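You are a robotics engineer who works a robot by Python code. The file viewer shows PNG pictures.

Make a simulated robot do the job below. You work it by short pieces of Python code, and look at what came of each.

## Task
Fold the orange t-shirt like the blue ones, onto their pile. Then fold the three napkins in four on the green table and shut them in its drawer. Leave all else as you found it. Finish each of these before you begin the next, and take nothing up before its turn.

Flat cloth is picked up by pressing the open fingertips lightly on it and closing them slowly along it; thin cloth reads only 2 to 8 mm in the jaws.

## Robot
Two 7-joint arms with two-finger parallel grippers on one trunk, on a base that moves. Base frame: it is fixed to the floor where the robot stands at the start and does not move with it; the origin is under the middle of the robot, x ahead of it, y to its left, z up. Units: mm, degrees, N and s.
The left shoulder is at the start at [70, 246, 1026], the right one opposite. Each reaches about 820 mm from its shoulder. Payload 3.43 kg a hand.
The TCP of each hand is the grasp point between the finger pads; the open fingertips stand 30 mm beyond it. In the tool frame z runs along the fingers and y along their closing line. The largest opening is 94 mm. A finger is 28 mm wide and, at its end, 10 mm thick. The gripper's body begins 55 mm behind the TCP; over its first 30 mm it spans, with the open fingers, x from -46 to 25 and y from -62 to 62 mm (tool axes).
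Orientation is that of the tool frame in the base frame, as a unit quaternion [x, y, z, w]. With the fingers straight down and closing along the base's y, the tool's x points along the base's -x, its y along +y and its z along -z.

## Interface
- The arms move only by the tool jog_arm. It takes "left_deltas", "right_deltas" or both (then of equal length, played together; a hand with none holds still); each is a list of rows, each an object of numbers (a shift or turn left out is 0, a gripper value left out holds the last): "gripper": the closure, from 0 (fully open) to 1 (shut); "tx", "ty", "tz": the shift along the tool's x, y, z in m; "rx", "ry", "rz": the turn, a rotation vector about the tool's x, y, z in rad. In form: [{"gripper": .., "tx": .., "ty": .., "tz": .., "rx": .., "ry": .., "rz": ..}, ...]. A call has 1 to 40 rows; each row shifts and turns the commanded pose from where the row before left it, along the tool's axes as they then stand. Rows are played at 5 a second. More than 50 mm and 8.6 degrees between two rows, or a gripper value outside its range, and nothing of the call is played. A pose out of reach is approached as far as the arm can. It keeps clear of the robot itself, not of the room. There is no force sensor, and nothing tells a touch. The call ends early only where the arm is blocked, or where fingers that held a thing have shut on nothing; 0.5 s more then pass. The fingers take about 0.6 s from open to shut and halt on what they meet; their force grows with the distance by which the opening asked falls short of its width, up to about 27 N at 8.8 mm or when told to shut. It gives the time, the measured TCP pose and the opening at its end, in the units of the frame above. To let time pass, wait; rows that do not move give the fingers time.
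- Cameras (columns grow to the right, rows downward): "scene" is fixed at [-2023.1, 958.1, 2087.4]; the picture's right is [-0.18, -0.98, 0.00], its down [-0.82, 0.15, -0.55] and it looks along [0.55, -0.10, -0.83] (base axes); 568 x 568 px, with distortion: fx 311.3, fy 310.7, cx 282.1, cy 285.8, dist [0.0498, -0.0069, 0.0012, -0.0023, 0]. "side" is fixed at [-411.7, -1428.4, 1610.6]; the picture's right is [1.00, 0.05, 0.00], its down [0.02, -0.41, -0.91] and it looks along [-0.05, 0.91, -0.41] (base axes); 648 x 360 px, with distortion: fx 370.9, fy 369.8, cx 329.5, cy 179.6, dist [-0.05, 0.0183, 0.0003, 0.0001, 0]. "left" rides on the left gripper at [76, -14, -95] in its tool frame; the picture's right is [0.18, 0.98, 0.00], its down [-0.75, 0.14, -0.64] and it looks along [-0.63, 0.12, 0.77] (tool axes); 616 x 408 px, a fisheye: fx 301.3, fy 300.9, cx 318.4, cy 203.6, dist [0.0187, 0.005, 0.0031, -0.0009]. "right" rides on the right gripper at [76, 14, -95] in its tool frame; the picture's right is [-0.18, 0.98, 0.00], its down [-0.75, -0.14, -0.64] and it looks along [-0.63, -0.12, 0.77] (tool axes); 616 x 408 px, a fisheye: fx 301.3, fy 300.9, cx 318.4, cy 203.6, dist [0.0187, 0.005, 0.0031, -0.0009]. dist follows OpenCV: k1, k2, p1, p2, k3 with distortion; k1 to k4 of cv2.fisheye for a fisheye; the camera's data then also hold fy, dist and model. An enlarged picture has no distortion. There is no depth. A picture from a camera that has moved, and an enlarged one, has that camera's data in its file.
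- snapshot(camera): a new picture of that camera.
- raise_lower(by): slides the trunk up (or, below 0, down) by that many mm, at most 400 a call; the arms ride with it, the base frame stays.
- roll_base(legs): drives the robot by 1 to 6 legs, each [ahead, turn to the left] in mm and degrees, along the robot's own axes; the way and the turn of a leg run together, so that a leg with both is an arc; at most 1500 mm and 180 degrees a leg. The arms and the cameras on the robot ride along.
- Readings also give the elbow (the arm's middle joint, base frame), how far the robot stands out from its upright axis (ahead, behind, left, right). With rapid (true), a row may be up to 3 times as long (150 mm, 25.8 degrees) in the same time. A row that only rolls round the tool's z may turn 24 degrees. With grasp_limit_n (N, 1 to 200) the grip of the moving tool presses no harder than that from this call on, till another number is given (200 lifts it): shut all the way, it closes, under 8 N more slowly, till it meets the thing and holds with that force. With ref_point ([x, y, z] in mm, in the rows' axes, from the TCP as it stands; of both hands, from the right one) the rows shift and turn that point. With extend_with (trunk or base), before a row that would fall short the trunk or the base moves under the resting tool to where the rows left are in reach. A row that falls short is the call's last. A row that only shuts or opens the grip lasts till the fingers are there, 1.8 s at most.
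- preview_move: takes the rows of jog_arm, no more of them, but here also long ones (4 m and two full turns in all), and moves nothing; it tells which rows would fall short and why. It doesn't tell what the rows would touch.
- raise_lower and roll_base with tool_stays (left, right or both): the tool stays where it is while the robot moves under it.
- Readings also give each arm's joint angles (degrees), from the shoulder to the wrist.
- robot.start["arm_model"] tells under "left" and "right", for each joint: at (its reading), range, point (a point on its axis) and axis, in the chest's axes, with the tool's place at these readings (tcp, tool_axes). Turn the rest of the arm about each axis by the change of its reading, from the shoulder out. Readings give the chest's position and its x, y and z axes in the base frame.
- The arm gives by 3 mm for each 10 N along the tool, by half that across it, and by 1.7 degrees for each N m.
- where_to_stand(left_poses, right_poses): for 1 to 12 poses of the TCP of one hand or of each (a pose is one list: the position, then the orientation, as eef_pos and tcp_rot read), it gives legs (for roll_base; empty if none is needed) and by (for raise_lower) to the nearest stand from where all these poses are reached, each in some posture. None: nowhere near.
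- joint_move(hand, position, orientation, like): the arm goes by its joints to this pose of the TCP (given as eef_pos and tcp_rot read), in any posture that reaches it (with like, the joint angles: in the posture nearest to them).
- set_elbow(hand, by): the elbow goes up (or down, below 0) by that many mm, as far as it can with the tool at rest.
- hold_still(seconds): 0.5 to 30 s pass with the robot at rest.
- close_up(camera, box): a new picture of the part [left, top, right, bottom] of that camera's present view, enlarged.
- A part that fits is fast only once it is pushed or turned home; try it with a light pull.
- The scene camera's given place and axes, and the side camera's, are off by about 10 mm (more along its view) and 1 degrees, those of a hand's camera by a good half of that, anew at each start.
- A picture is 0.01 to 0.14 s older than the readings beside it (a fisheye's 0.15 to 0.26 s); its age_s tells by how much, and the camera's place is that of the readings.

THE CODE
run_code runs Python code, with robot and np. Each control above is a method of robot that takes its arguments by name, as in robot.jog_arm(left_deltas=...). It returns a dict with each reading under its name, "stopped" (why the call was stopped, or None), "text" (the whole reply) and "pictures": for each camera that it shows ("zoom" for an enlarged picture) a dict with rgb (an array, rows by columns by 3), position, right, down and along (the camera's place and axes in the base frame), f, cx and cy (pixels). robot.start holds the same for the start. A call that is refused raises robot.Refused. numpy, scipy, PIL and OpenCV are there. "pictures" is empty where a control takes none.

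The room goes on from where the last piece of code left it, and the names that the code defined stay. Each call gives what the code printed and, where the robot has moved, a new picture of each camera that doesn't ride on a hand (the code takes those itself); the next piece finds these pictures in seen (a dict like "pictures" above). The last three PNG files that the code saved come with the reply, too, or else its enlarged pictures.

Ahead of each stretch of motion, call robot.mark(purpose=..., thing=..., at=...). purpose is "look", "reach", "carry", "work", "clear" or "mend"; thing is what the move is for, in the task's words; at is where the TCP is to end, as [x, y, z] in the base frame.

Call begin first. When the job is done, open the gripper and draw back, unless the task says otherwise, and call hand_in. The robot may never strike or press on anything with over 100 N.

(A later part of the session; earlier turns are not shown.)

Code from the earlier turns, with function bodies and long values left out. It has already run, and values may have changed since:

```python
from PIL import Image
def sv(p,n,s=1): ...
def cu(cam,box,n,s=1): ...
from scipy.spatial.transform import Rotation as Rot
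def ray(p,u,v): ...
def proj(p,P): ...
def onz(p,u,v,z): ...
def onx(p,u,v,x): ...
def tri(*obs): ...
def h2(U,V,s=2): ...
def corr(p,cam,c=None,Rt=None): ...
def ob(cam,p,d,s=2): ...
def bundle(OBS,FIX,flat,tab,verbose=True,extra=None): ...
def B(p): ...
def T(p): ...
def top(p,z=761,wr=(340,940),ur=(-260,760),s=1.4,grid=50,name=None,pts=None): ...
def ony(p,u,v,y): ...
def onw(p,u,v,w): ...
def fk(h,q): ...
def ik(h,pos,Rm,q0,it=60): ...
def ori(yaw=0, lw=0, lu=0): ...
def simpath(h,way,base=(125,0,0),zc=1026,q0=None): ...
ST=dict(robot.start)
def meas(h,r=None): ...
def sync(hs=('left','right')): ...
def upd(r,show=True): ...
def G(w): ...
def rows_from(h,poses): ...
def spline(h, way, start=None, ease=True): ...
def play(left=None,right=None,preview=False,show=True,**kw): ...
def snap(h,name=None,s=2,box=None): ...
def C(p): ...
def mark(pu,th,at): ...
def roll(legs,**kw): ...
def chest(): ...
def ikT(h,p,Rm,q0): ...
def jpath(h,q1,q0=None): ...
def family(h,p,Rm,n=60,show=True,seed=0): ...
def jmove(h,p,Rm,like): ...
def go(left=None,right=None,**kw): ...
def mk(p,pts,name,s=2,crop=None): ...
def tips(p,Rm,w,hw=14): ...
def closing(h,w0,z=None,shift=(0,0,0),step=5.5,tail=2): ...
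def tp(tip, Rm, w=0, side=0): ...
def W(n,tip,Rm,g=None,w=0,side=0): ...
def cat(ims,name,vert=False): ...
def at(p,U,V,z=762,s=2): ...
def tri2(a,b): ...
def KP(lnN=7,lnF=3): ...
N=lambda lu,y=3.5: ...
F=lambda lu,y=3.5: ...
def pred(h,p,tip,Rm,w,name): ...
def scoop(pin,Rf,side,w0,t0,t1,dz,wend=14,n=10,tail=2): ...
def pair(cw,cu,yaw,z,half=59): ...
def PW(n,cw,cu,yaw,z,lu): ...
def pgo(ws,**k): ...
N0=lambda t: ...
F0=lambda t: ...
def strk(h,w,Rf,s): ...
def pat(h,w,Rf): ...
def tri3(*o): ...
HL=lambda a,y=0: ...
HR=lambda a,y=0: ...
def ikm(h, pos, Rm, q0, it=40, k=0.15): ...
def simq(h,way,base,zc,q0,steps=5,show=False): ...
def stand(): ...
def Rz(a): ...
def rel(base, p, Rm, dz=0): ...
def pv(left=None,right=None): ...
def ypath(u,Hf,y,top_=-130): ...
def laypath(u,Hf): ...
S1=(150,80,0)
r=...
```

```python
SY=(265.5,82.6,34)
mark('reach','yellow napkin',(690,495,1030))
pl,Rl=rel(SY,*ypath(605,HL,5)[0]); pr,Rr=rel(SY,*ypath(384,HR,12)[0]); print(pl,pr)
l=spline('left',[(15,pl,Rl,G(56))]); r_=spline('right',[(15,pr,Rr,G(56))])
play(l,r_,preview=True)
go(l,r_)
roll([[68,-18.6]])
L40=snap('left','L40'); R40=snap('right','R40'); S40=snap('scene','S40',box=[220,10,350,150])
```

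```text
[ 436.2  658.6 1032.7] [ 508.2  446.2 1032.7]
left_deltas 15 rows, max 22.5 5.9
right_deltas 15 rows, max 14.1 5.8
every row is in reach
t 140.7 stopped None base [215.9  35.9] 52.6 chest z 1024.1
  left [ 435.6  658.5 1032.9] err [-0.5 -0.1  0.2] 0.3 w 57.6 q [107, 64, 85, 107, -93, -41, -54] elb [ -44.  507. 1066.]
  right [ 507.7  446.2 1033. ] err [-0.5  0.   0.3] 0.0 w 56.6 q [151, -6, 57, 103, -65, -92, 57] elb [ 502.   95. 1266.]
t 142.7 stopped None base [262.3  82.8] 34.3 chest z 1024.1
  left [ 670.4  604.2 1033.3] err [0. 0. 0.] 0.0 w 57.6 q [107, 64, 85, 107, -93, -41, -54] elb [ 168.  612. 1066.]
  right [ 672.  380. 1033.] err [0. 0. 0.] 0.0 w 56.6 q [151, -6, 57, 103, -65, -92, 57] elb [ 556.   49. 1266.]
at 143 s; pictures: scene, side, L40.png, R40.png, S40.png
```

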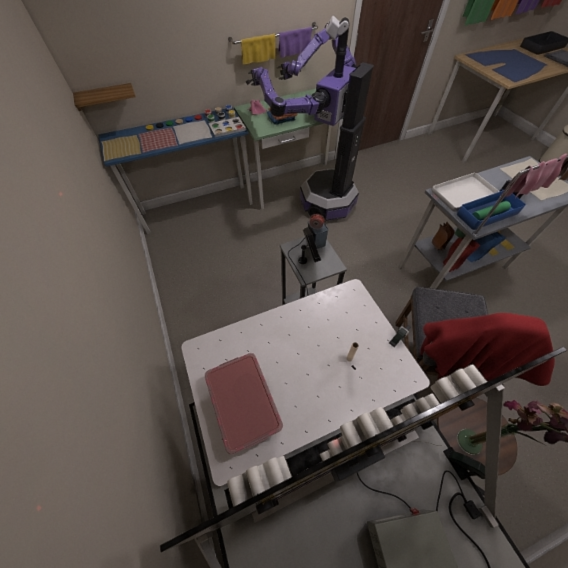

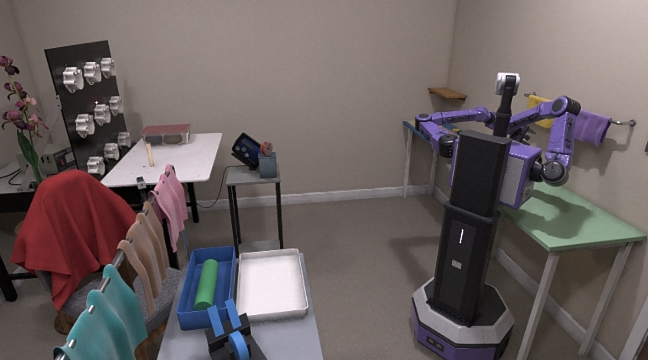

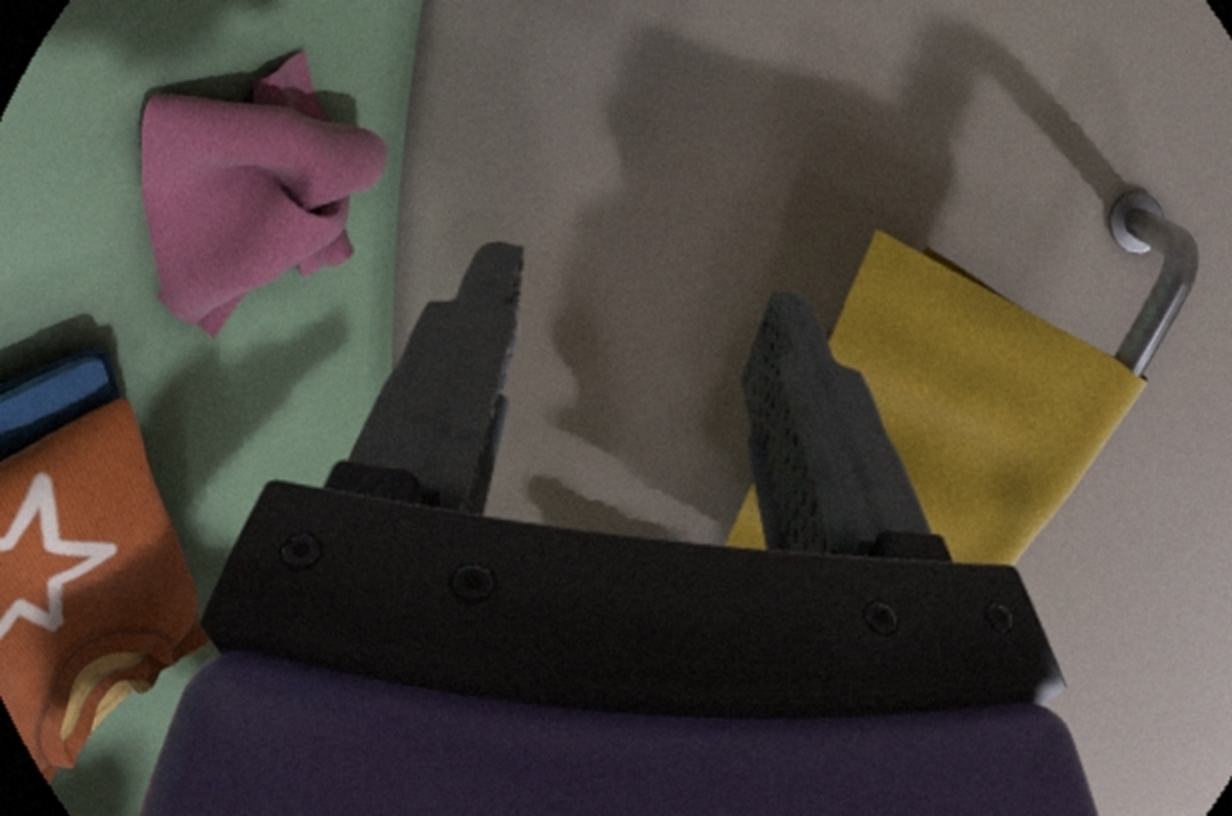

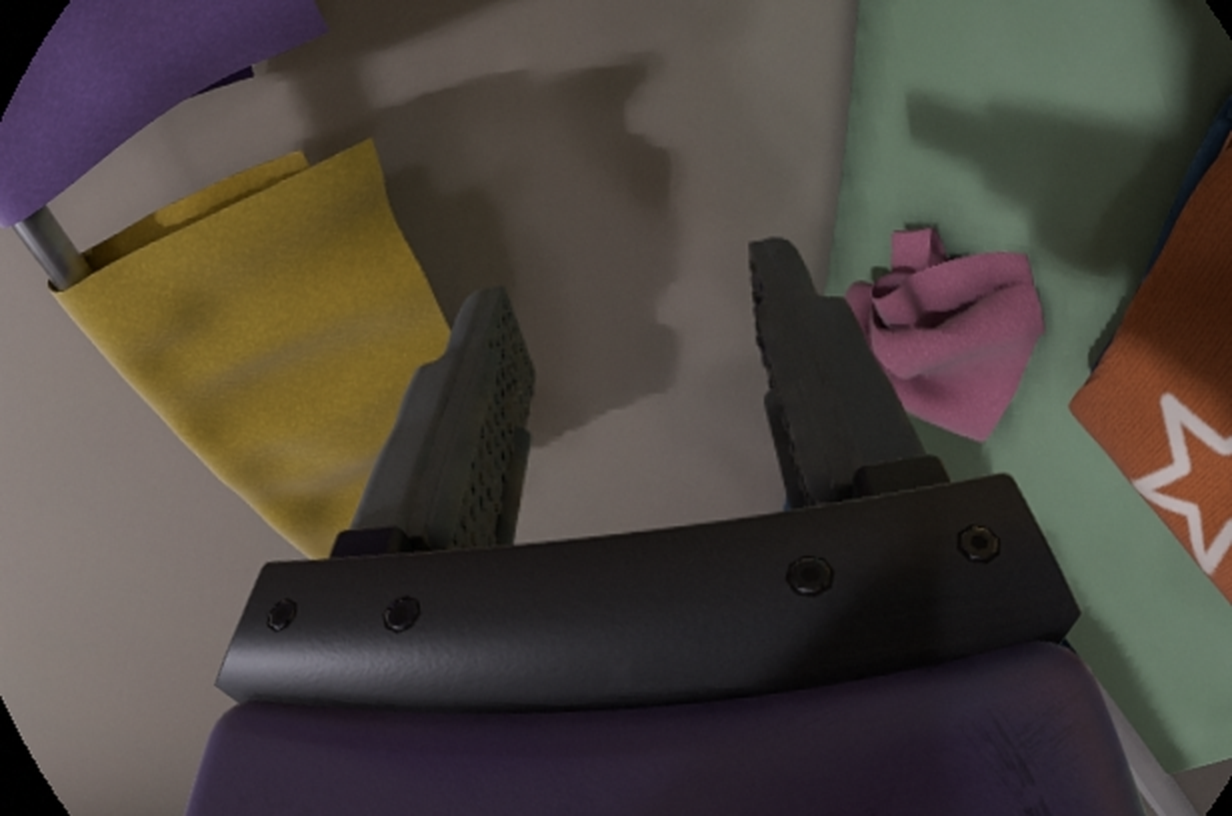

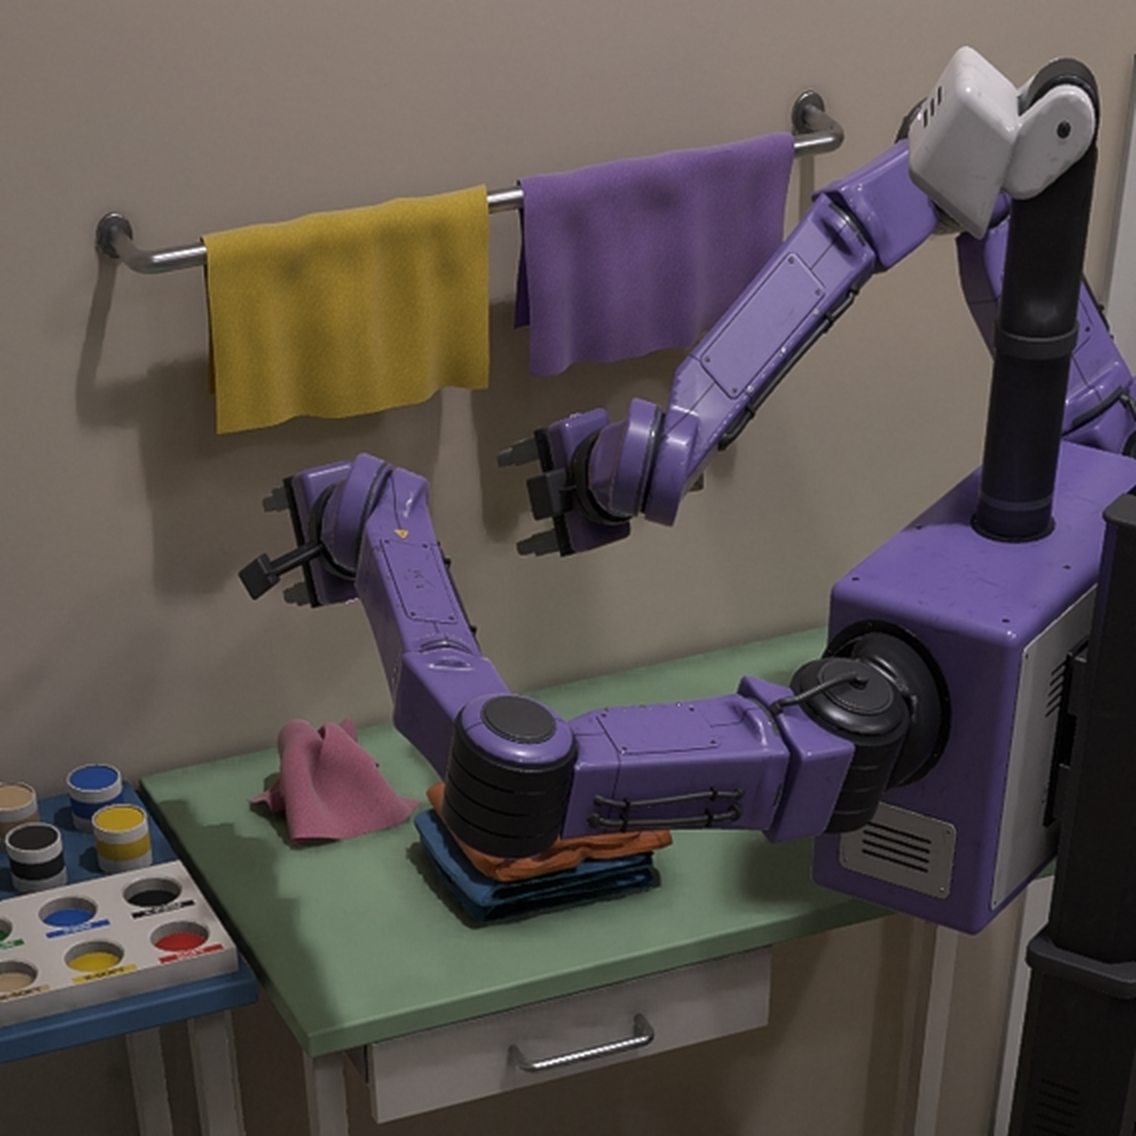

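```python
print(tri2((L40,877,230),(S40,217,433)), tri2((R40,373,139),(S40,489,387)))
print('back L',tri2((L40,929,248),(S40,213,393)))
print('purple',tri2((R40,327,30),(S40,531,374)),tri2((R40,252,77),(S40,515,329)))
for w in(812,818,824): print(w,onw(C(L40),*h2(877,230),w),onw(C(R40),*h2(373,139),w))
for w in(838,848): print(w,onw(C(L40),*h2(929,248),w),onw(C(R40),*h2(302,152),w))
print('pink',tri2((L40,302,51),(S40,247,803)),tri2((L40,214,336),(S40,418,803)),tri2((L40,148,96),(R40,984,440)))
Image.fromarray(snap('left',None,box=[40,0,240,180])['rgb']).save('pk1.png'); PkL=snap('left','pk1',box=[40,0,240,180]); PkR=snap('right','pk2',box=[400,90,550,240])
```

```text
(array([ 823.3,  623.3, 1068.1]), [0.7, 0.7]) (array([ 815.9,  365.4, 1065.4]), [0.3, 0.3])
back L (array([ 838.3,  620.7, 1093. ]), [2.5, 2.5])
purple (array([ 820.6,  322.1, 1067.4]), [0.1, 0.1]) (array([ 836.3,  330.2, 1099.1]), [0.5, 0.5])
812 [ 812.   625.9 1067.6] [ 812.   364.1 1065.1]
818 [ 818.   624.9 1067.8] [ 818.   366.3 1065.2]
824 [ 824.   623.8 1068. ] [ 824.   368.5 1065.4]
838 [ 838.   623.1 1092.3] [ 838.   366.5 1093.7]
848 [ 848.   621.4 1093.5] [ 848.   369.9 1095.1]
pink (array([791.1, 640.3, 765.9]), [0.2, 0.2]) (array([727.3, 486.3, 763.1]), [0.2, 0.2]) (array([698. , 626.4, 766.9]), [1.1, 1.1])
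at 143 s; pictures: pk1.png, pk2.png
```

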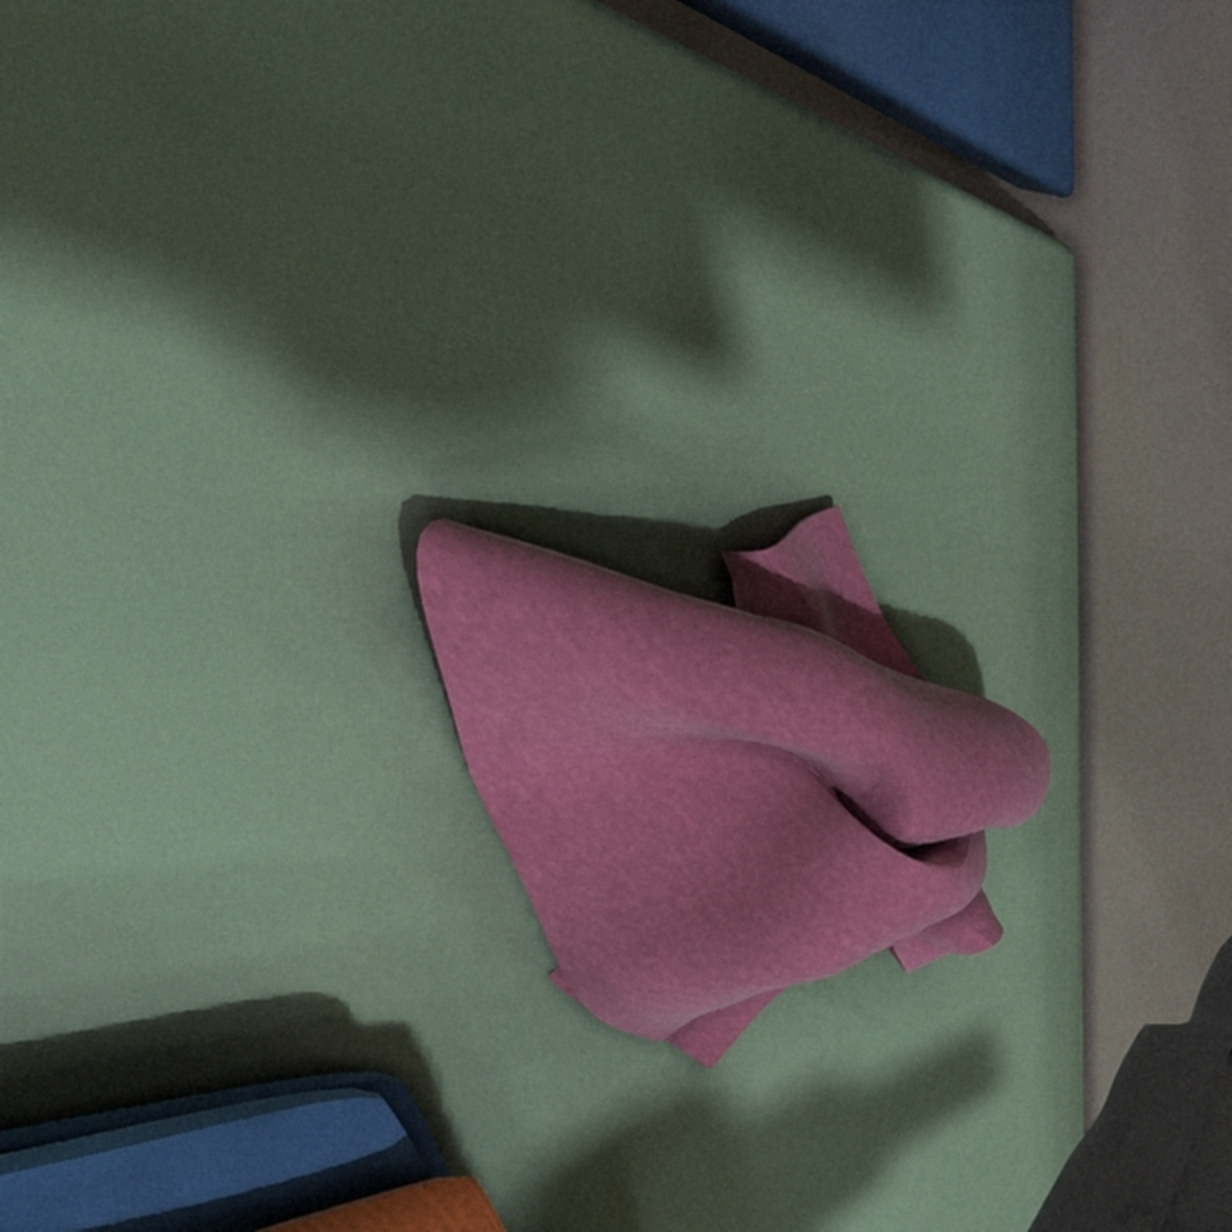

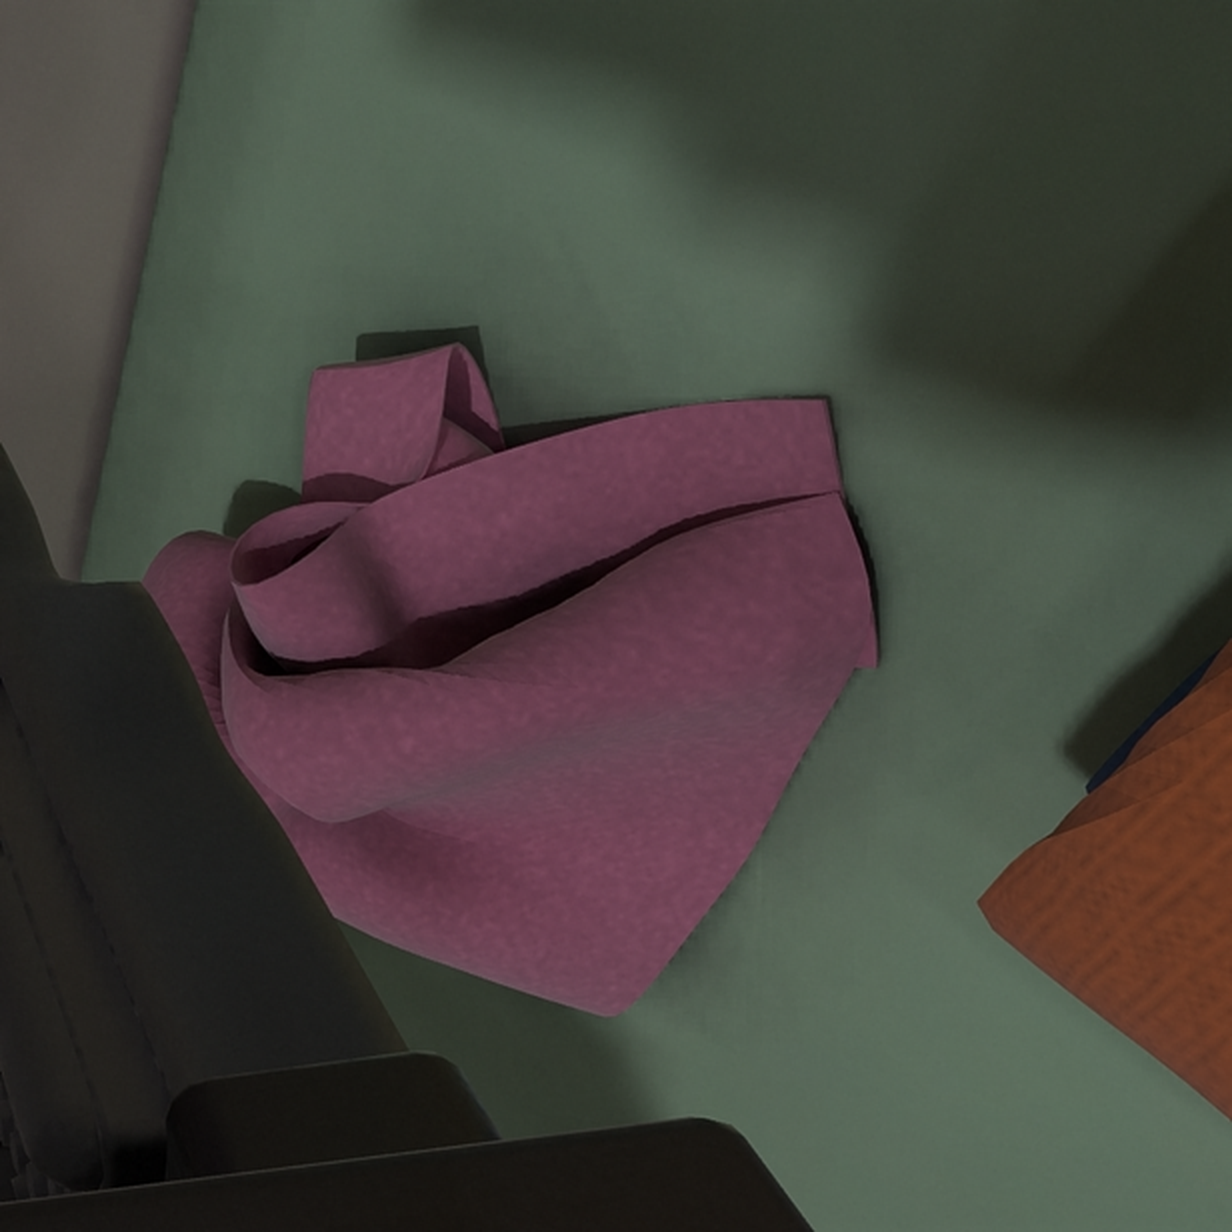

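```python
mark('reach','yellow napkin',(810,495,1070))
def up_path(h,Hf,y,side,tipf,w=56):
    t=np.array(tipf,float); ax=Hf(-130,y)[:,2]
    return spline(h,[W(6,t-ax*85+[0,0,20],Hf(-100,y),w=w,side=side),W(5,t-ax*40,Hf(-124,y),w=w,side=side),W(4,t,Hf(-130,y),w=w,side=side)])
YL=np.array([821.,607.,1097.]); YR=np.array([815.,384.,1094.])
l=up_path('left',HL,5,1,YL); r_=up_path('right',HR,12,-1,YR)
play(l,r_,preview=True); go(l,r_)
L41=snap('left','L41'); R41=snap('right','R41'); S41=snap('scene','S41',box=[220,10,350,150])
```

```text
left_deltas 15 rows, max 13.3 5.8
right_deltas 15 rows, max 13.3 5.8
every row is in reach
t 147.6 stopped None base [262.3  82.7] 34.3 chest z 1023.9
  left [ 816.1  606.1 1055.7] err [ 0.  -0.5 -0.6] 0.1 w 57.6 q [111, 10, 25, 63, -66, 89, -109] elb [ 393.  512. 1103.]
  right [ 810.7  382.6 1052.8] err [ 0.6 -0.4 -0.5] 0.3 w 56.6 q [125, -12, 30, 88, -105, -138, 102] elb [ 622.  115. 1165.]
at 148 s; pictures: scene, side, L41.png, R41.png, S41.png
```

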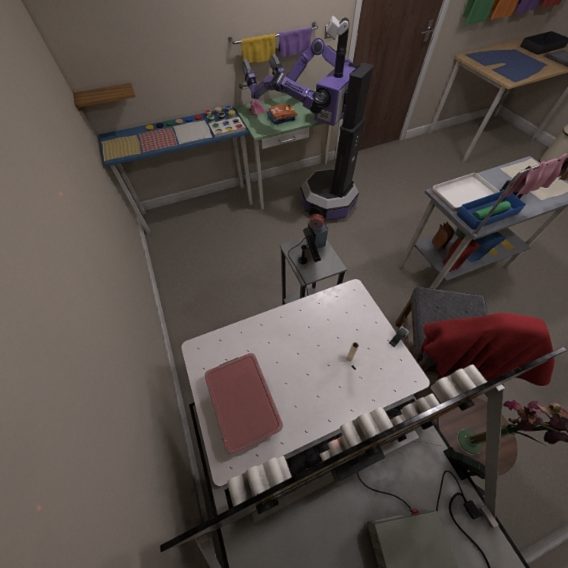

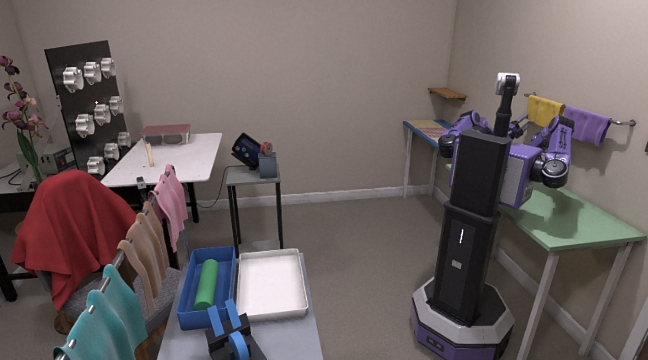

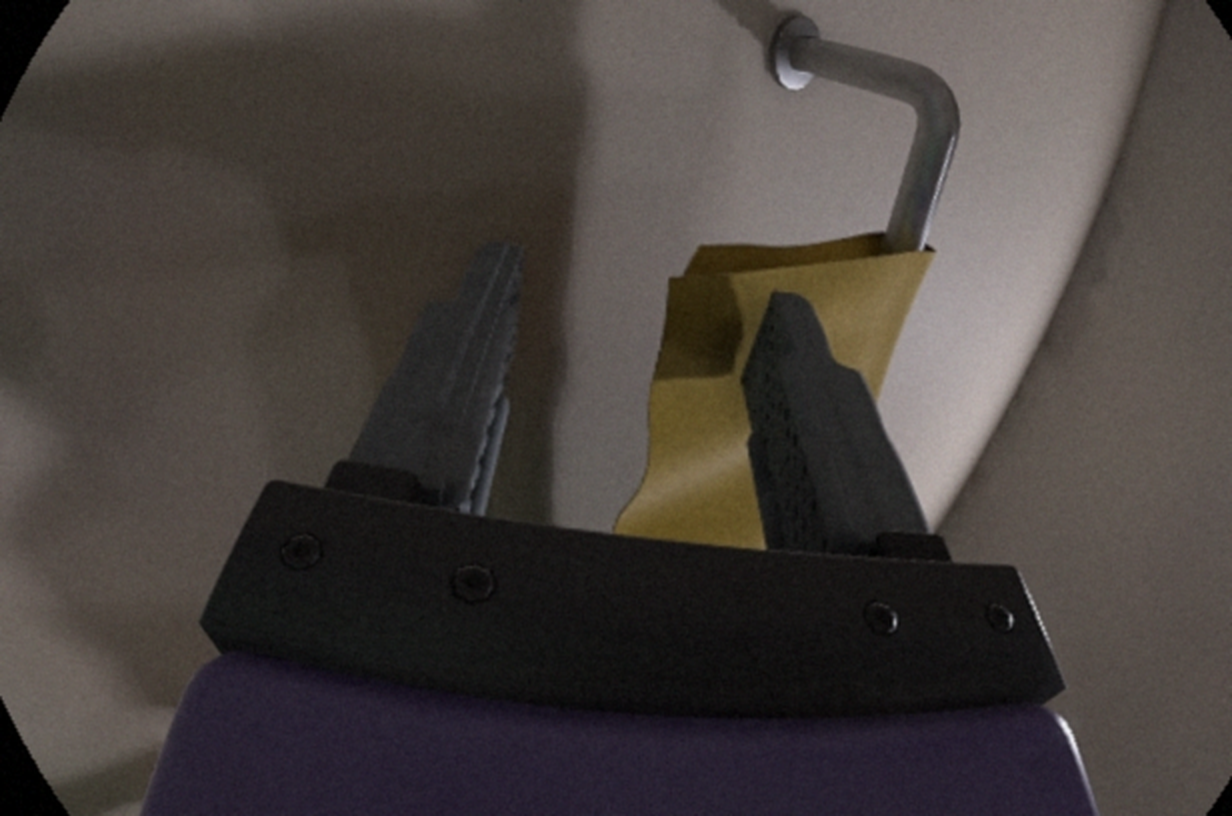

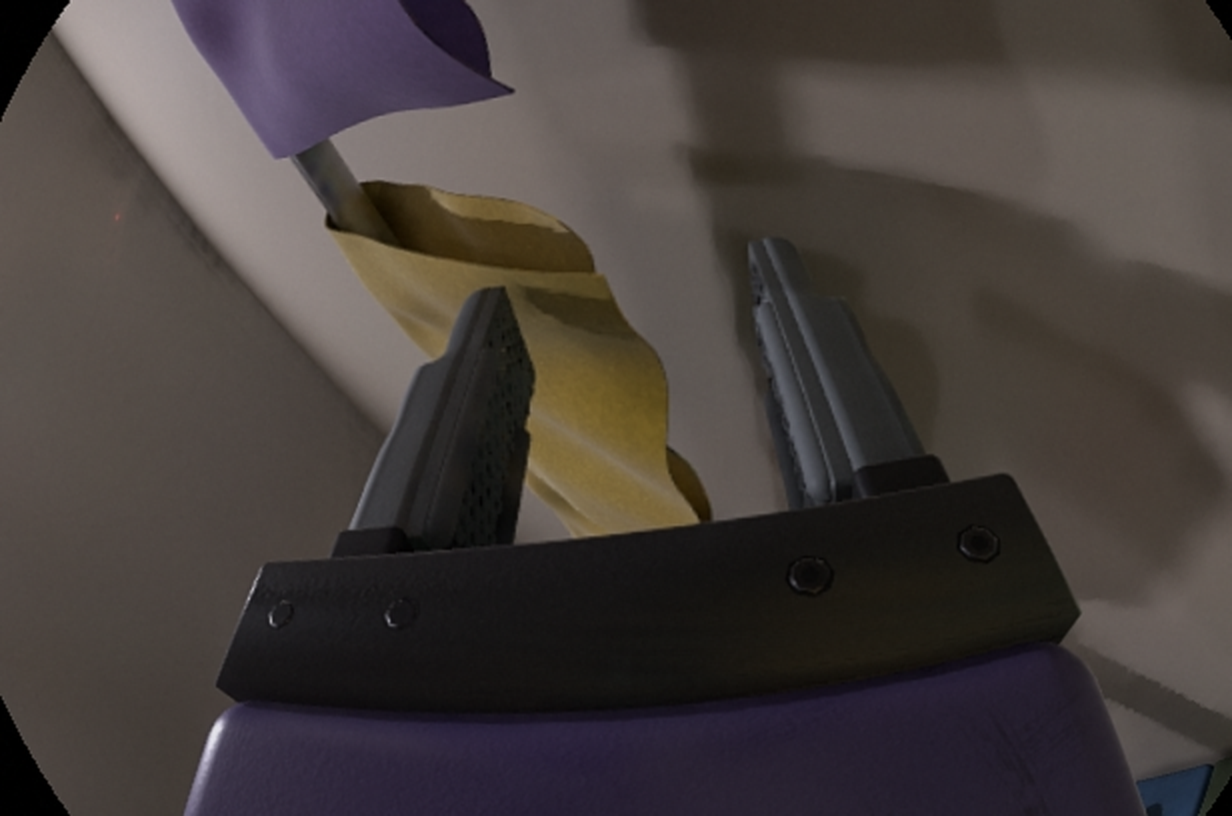

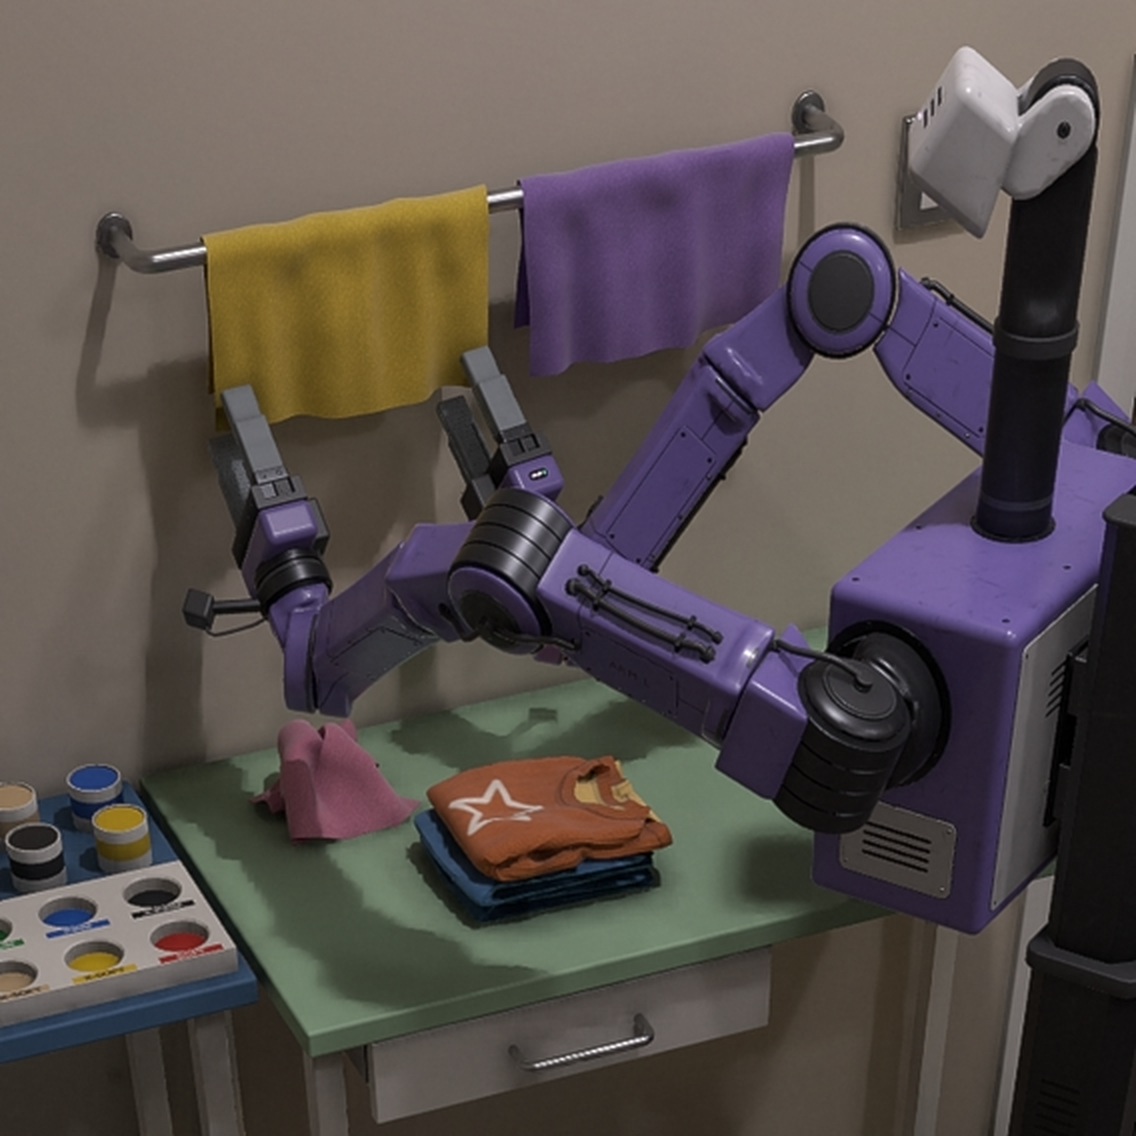

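```python
cl,e1=tri2((L40,877,230),(L41,669,278)); cr,e2=tri2((R40,373,139),(R41,604,274)); print(cl,e1,cr,e2)
print(tri2((L40,929,248),(L41,702,245)))
assert abs(cl[0]-822)<6 and abs(cr[0]-816)<6
def shut(tip,Rm,side,w0,n=5,tail=2,dtip=(0,0,0)):
    out=[]
    for i in range(1,n+1):
        w=w0*(1-i/n); out.append((tp(np.array(tip)+np.array(dtip)*i/n,Rm,max(w,2),side),Rm,G(w)))
    return out+[out[-1]]*tail
go(shut(YL,HL(-130,5),1,56,6,2,(2,0,0)),shut(YR,HR(-130,12),-1,56,6,2,(2,0,0)))
L42=snap('left','L42'); R42=snap('right','R42')
```

```text
[ 827.6  623.8 1068.4] [0.6, 0.6] [ 825.4  368.1 1065.8] [0.9, 0.9]
(array([ 841.1,  623.1, 1092.9]), [0.5, 0.5])
Traceback (most recent call last):
  File "code75", line 3, in <module>
    assert abs(cl[0]-822)<6 and abs(cr[0]-816)<6
           ^^^^^^^^^^^^^^^^^^^^^^^^^^^^^^^^^^^^^
AssertionError
at 148 s; pictures: none, as the robot has not moved
```

```python
def shut(tip,Rm,side,w0,n=5,tail=2,dtip=(0,0,0)):
    out=[]
    for i in range(1,n+1):
        w=w0*(1-i/n); out.append((tp(np.array(tip)+np.array(dtip)*min(1,2*i/n),Rm,max(w,2),side),Rm,G(w)))
    return out+[out[-1]]*tail
go(shut(YL,HL(-130,5),1,56,6,2,(6,0,0)),shut(YR,HR(-130,12),-1,56,6,2,(9,2,0)))
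L42=snap('left','L42'); R42=snap('right','R42')
```

```text
t 149.3 stopped None base [262.3  82.7] 34.3 chest z 1023.9
  left [ 805.4  605.1 1076.5] err [ 0.6  0.  -0.5] 0.2 w 1.9 q [116, 12, 25, 68, -66, 89, -110] elb [ 381.  514. 1124.]
  right [ 802.7  381.2 1073.6] err [ 0.5 -0.2 -0.4] 0.2 w 1.9 q [129, -12, 31, 91, -105, -137, 100] elb [ 615.  110. 1181.]
at 150 s; pictures: scene, side, L42.png, R42.png
```

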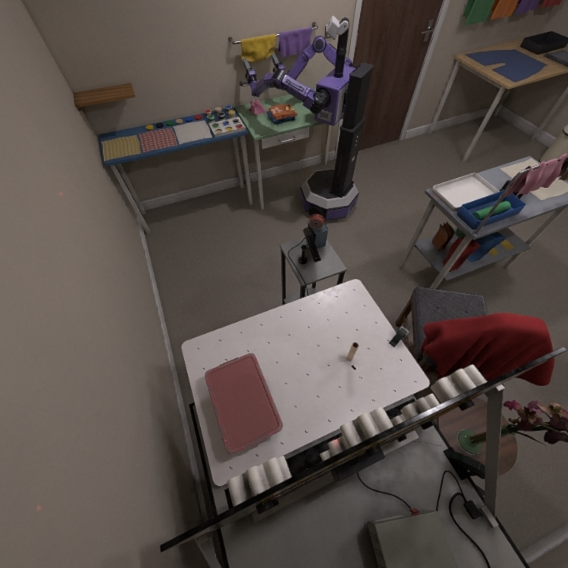

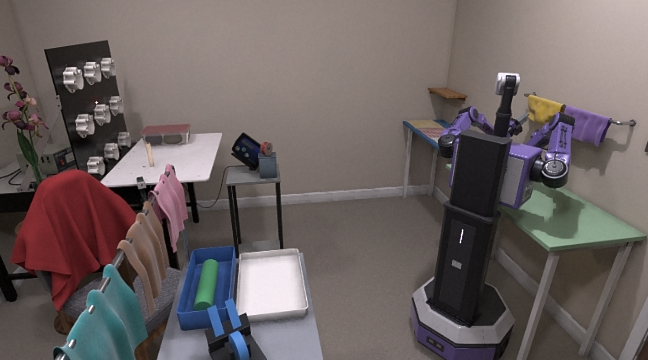

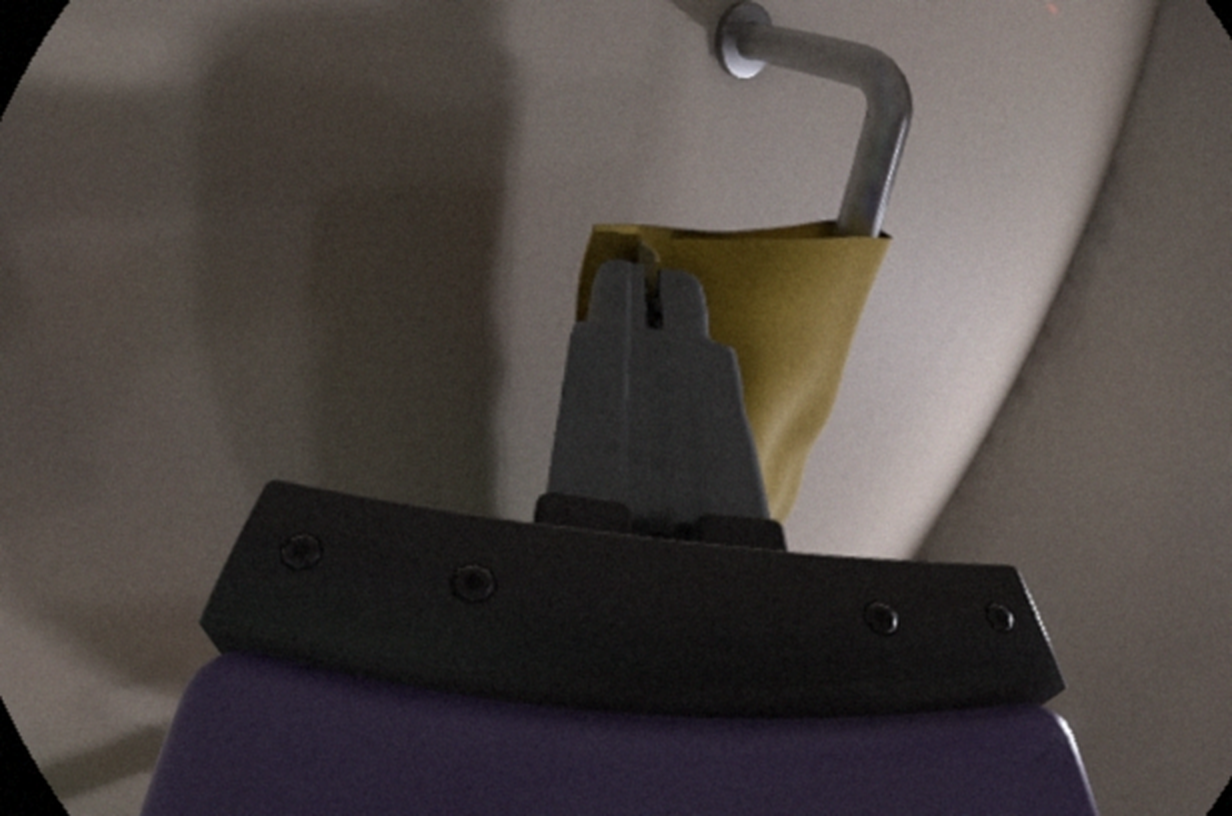

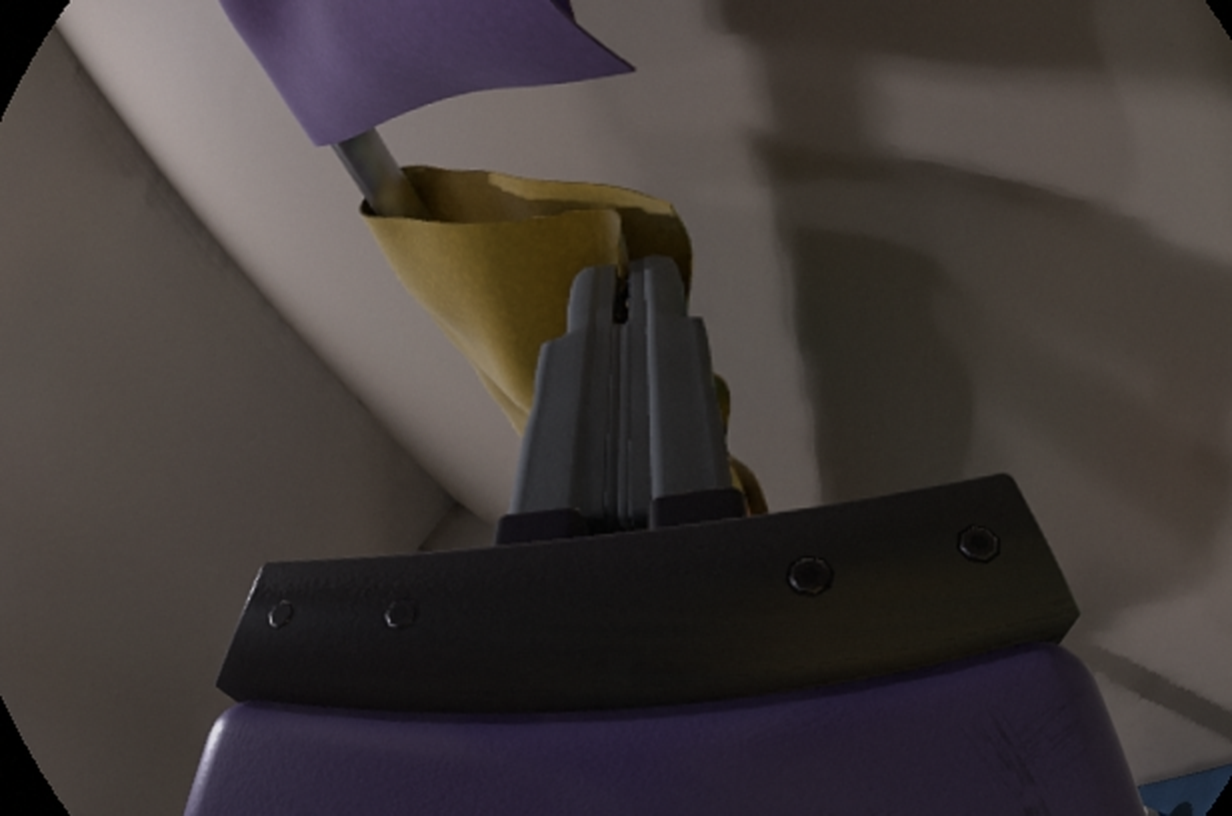

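```python
a=snap('left','a',box=[270,85,390,185]); b=snap('right','b',box=[255,85,375,185]); c=snap('scene','c',box=[235,25,285,65])
cat([Image.open('a.png').resize((600,600)),Image.open('b.png').resize((600,600)),Image.open('c.png').resize((600,600))],'abc')
def lift(h,Hf,u,y,y2):
    return spline(h,[W(5,(790,u,1125),Hf(-110,y)),W(6,(745,u,1215),Hf(-82,y)),W(6,(695,u,1300),Hf(-62,y)),W(5,(655,u,1350),Hf(-52,y2))])
l=lift('left',HL,607,5,5); r_=lift('right',HR,386,12,20)
play(l,r_,preview=True)
```

```text
left_deltas 22 rows, max 21.1 4.7
right_deltas 22 rows, max 21.0 4.7
every row is in reach
at 150 s; pictures: scene, side, b.png, c.png, abc.png
```

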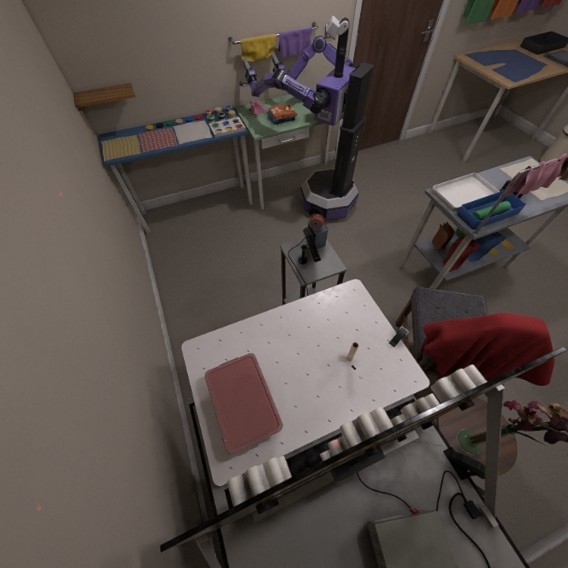

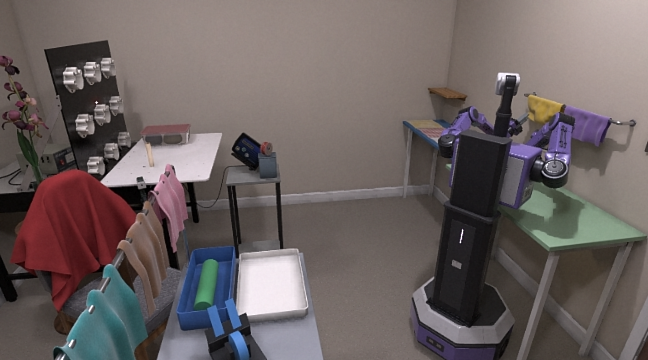

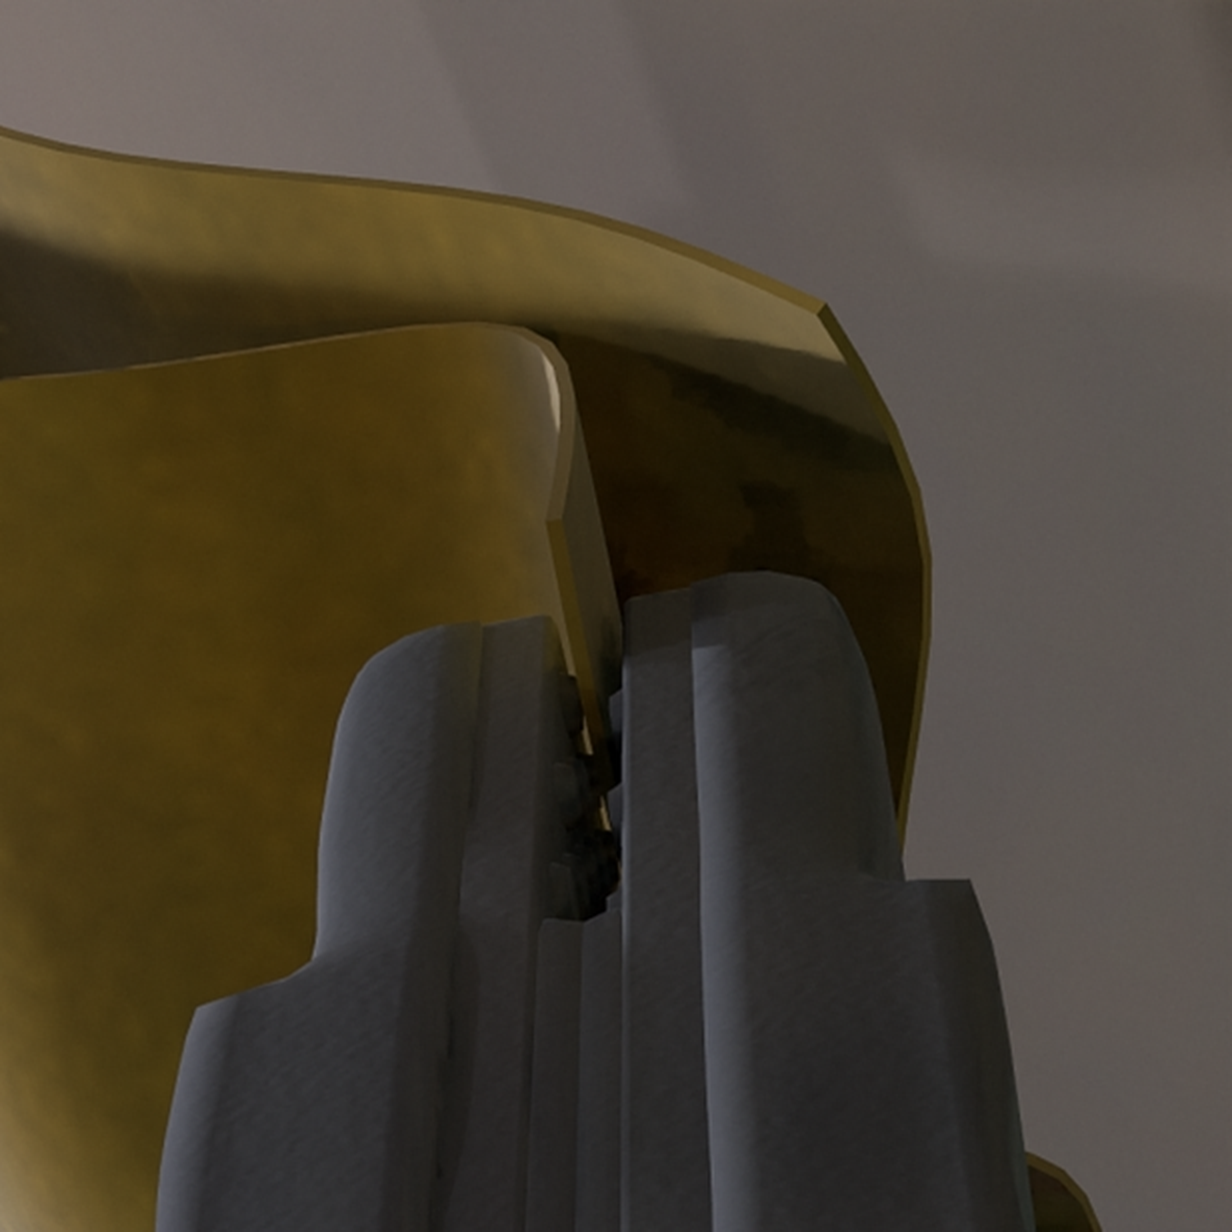

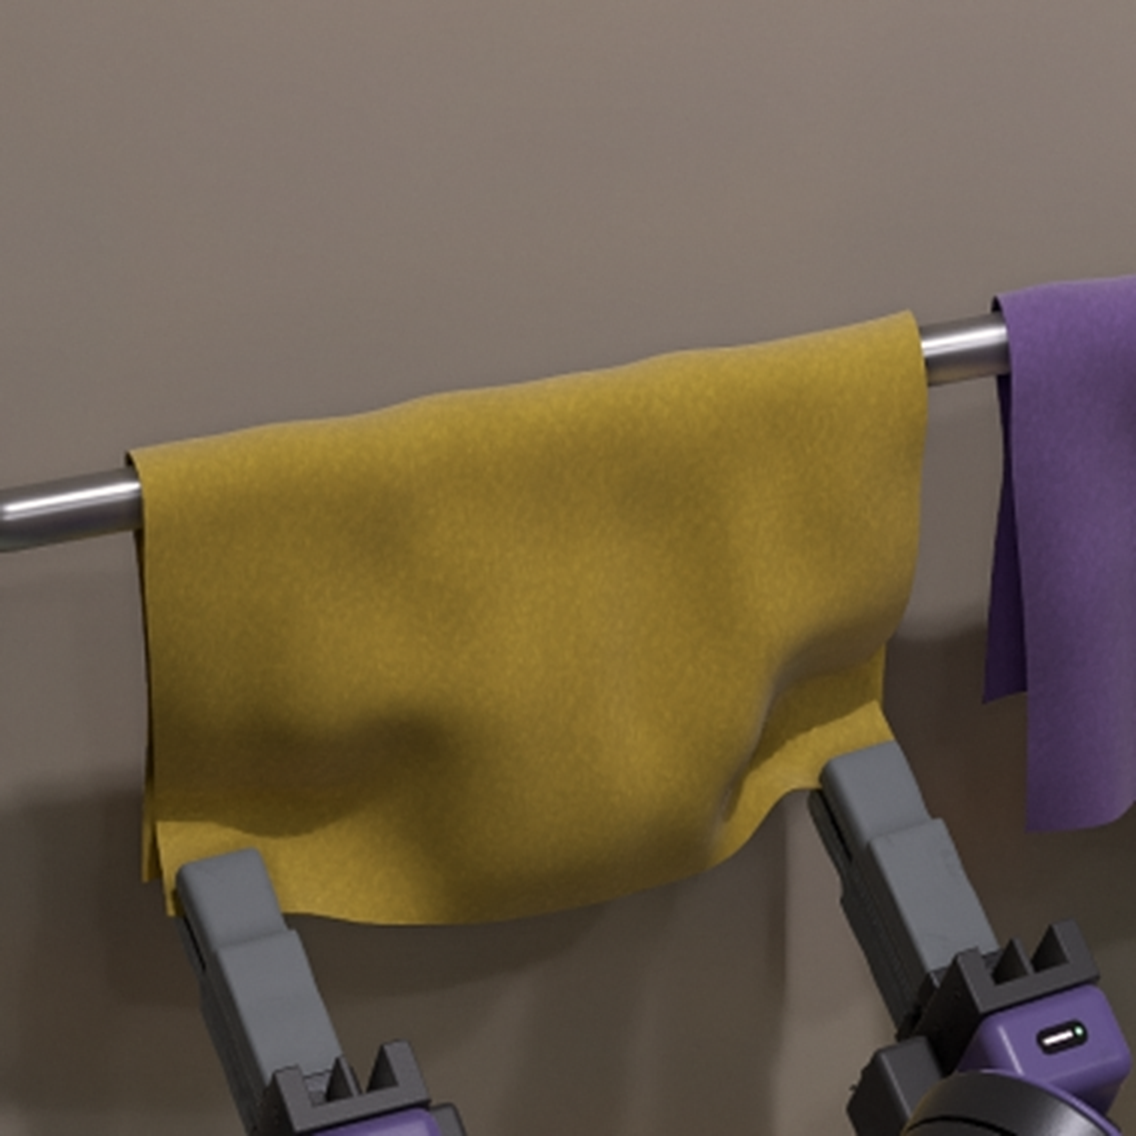

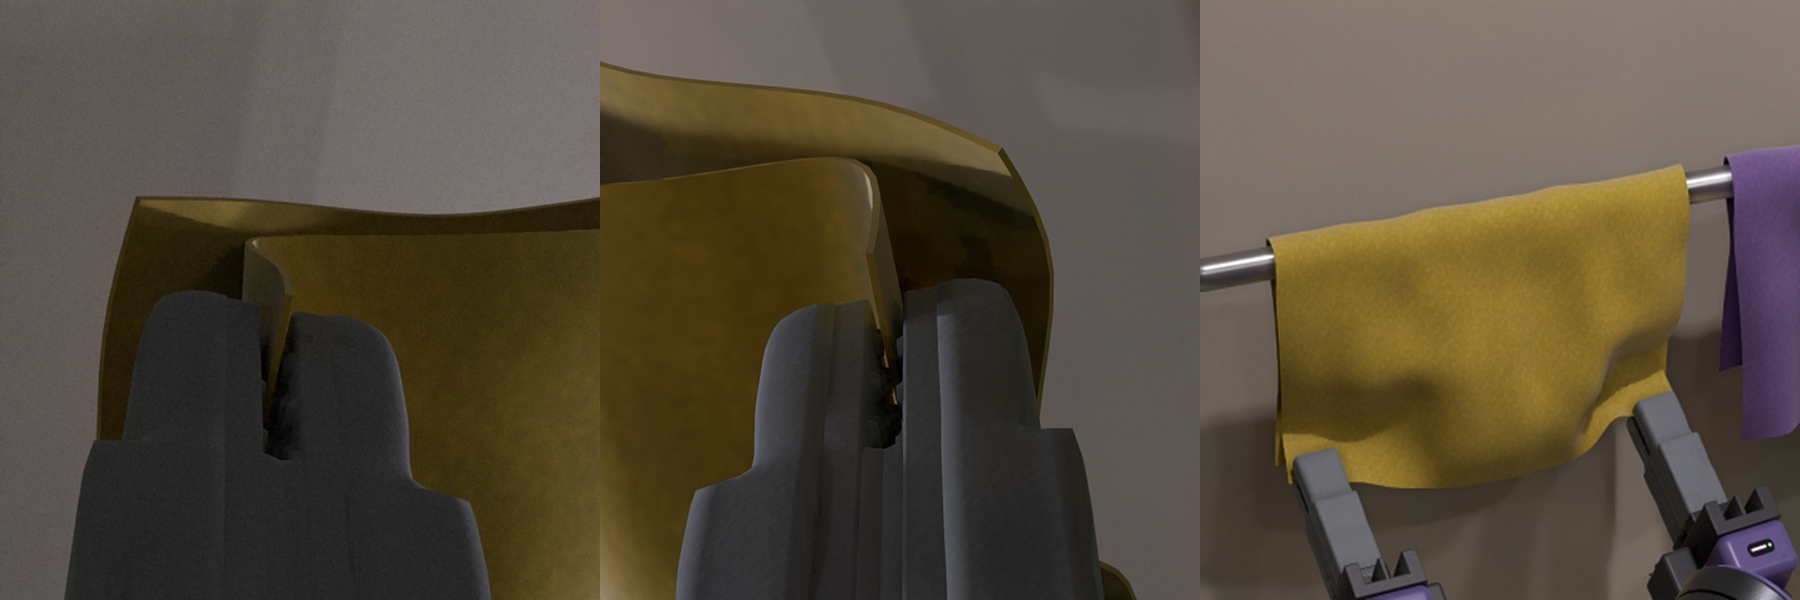

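```python
mark('carry','yellow napkin',(640,495,1355))
def lift(h,Hf,u,y,y2):
    return spline(h,[W(5,(790,u,1125),Hf(-110,y)),W(6,(745,u,1215),Hf(-82,y)),W(6,(695,u,1300),Hf(-62,y)),W(6,(640,u,1355),Hf(-52,y2))])
l=lift('left',HL,607,5,5); r_=lift('right',HR,386,12,20)
go(l,r_)
L43=snap('left','L43'); R43=snap('right','R43'); S43=snap('scene','S43',box=[220,0,350,140])
```

```text
Traceback (most recent call last):
  File "code78", line 5, in <module>
    go(l,r_)
    ~~^^^^^^
  File "code15", line 10, in go
    raise RuntimeError('preview: '+r['text'][:700])
RuntimeError: preview: right hand would fall short: row 23 (row 23: the arm would meet the robot's body; short by 5.0 mm and 2.0 degrees; the last pose is in reach with the trunk moved by 100.0 mm; with extend_with the robot looks for a place from which the rows are in reach)
at 150 s; pictures: scene, side
```

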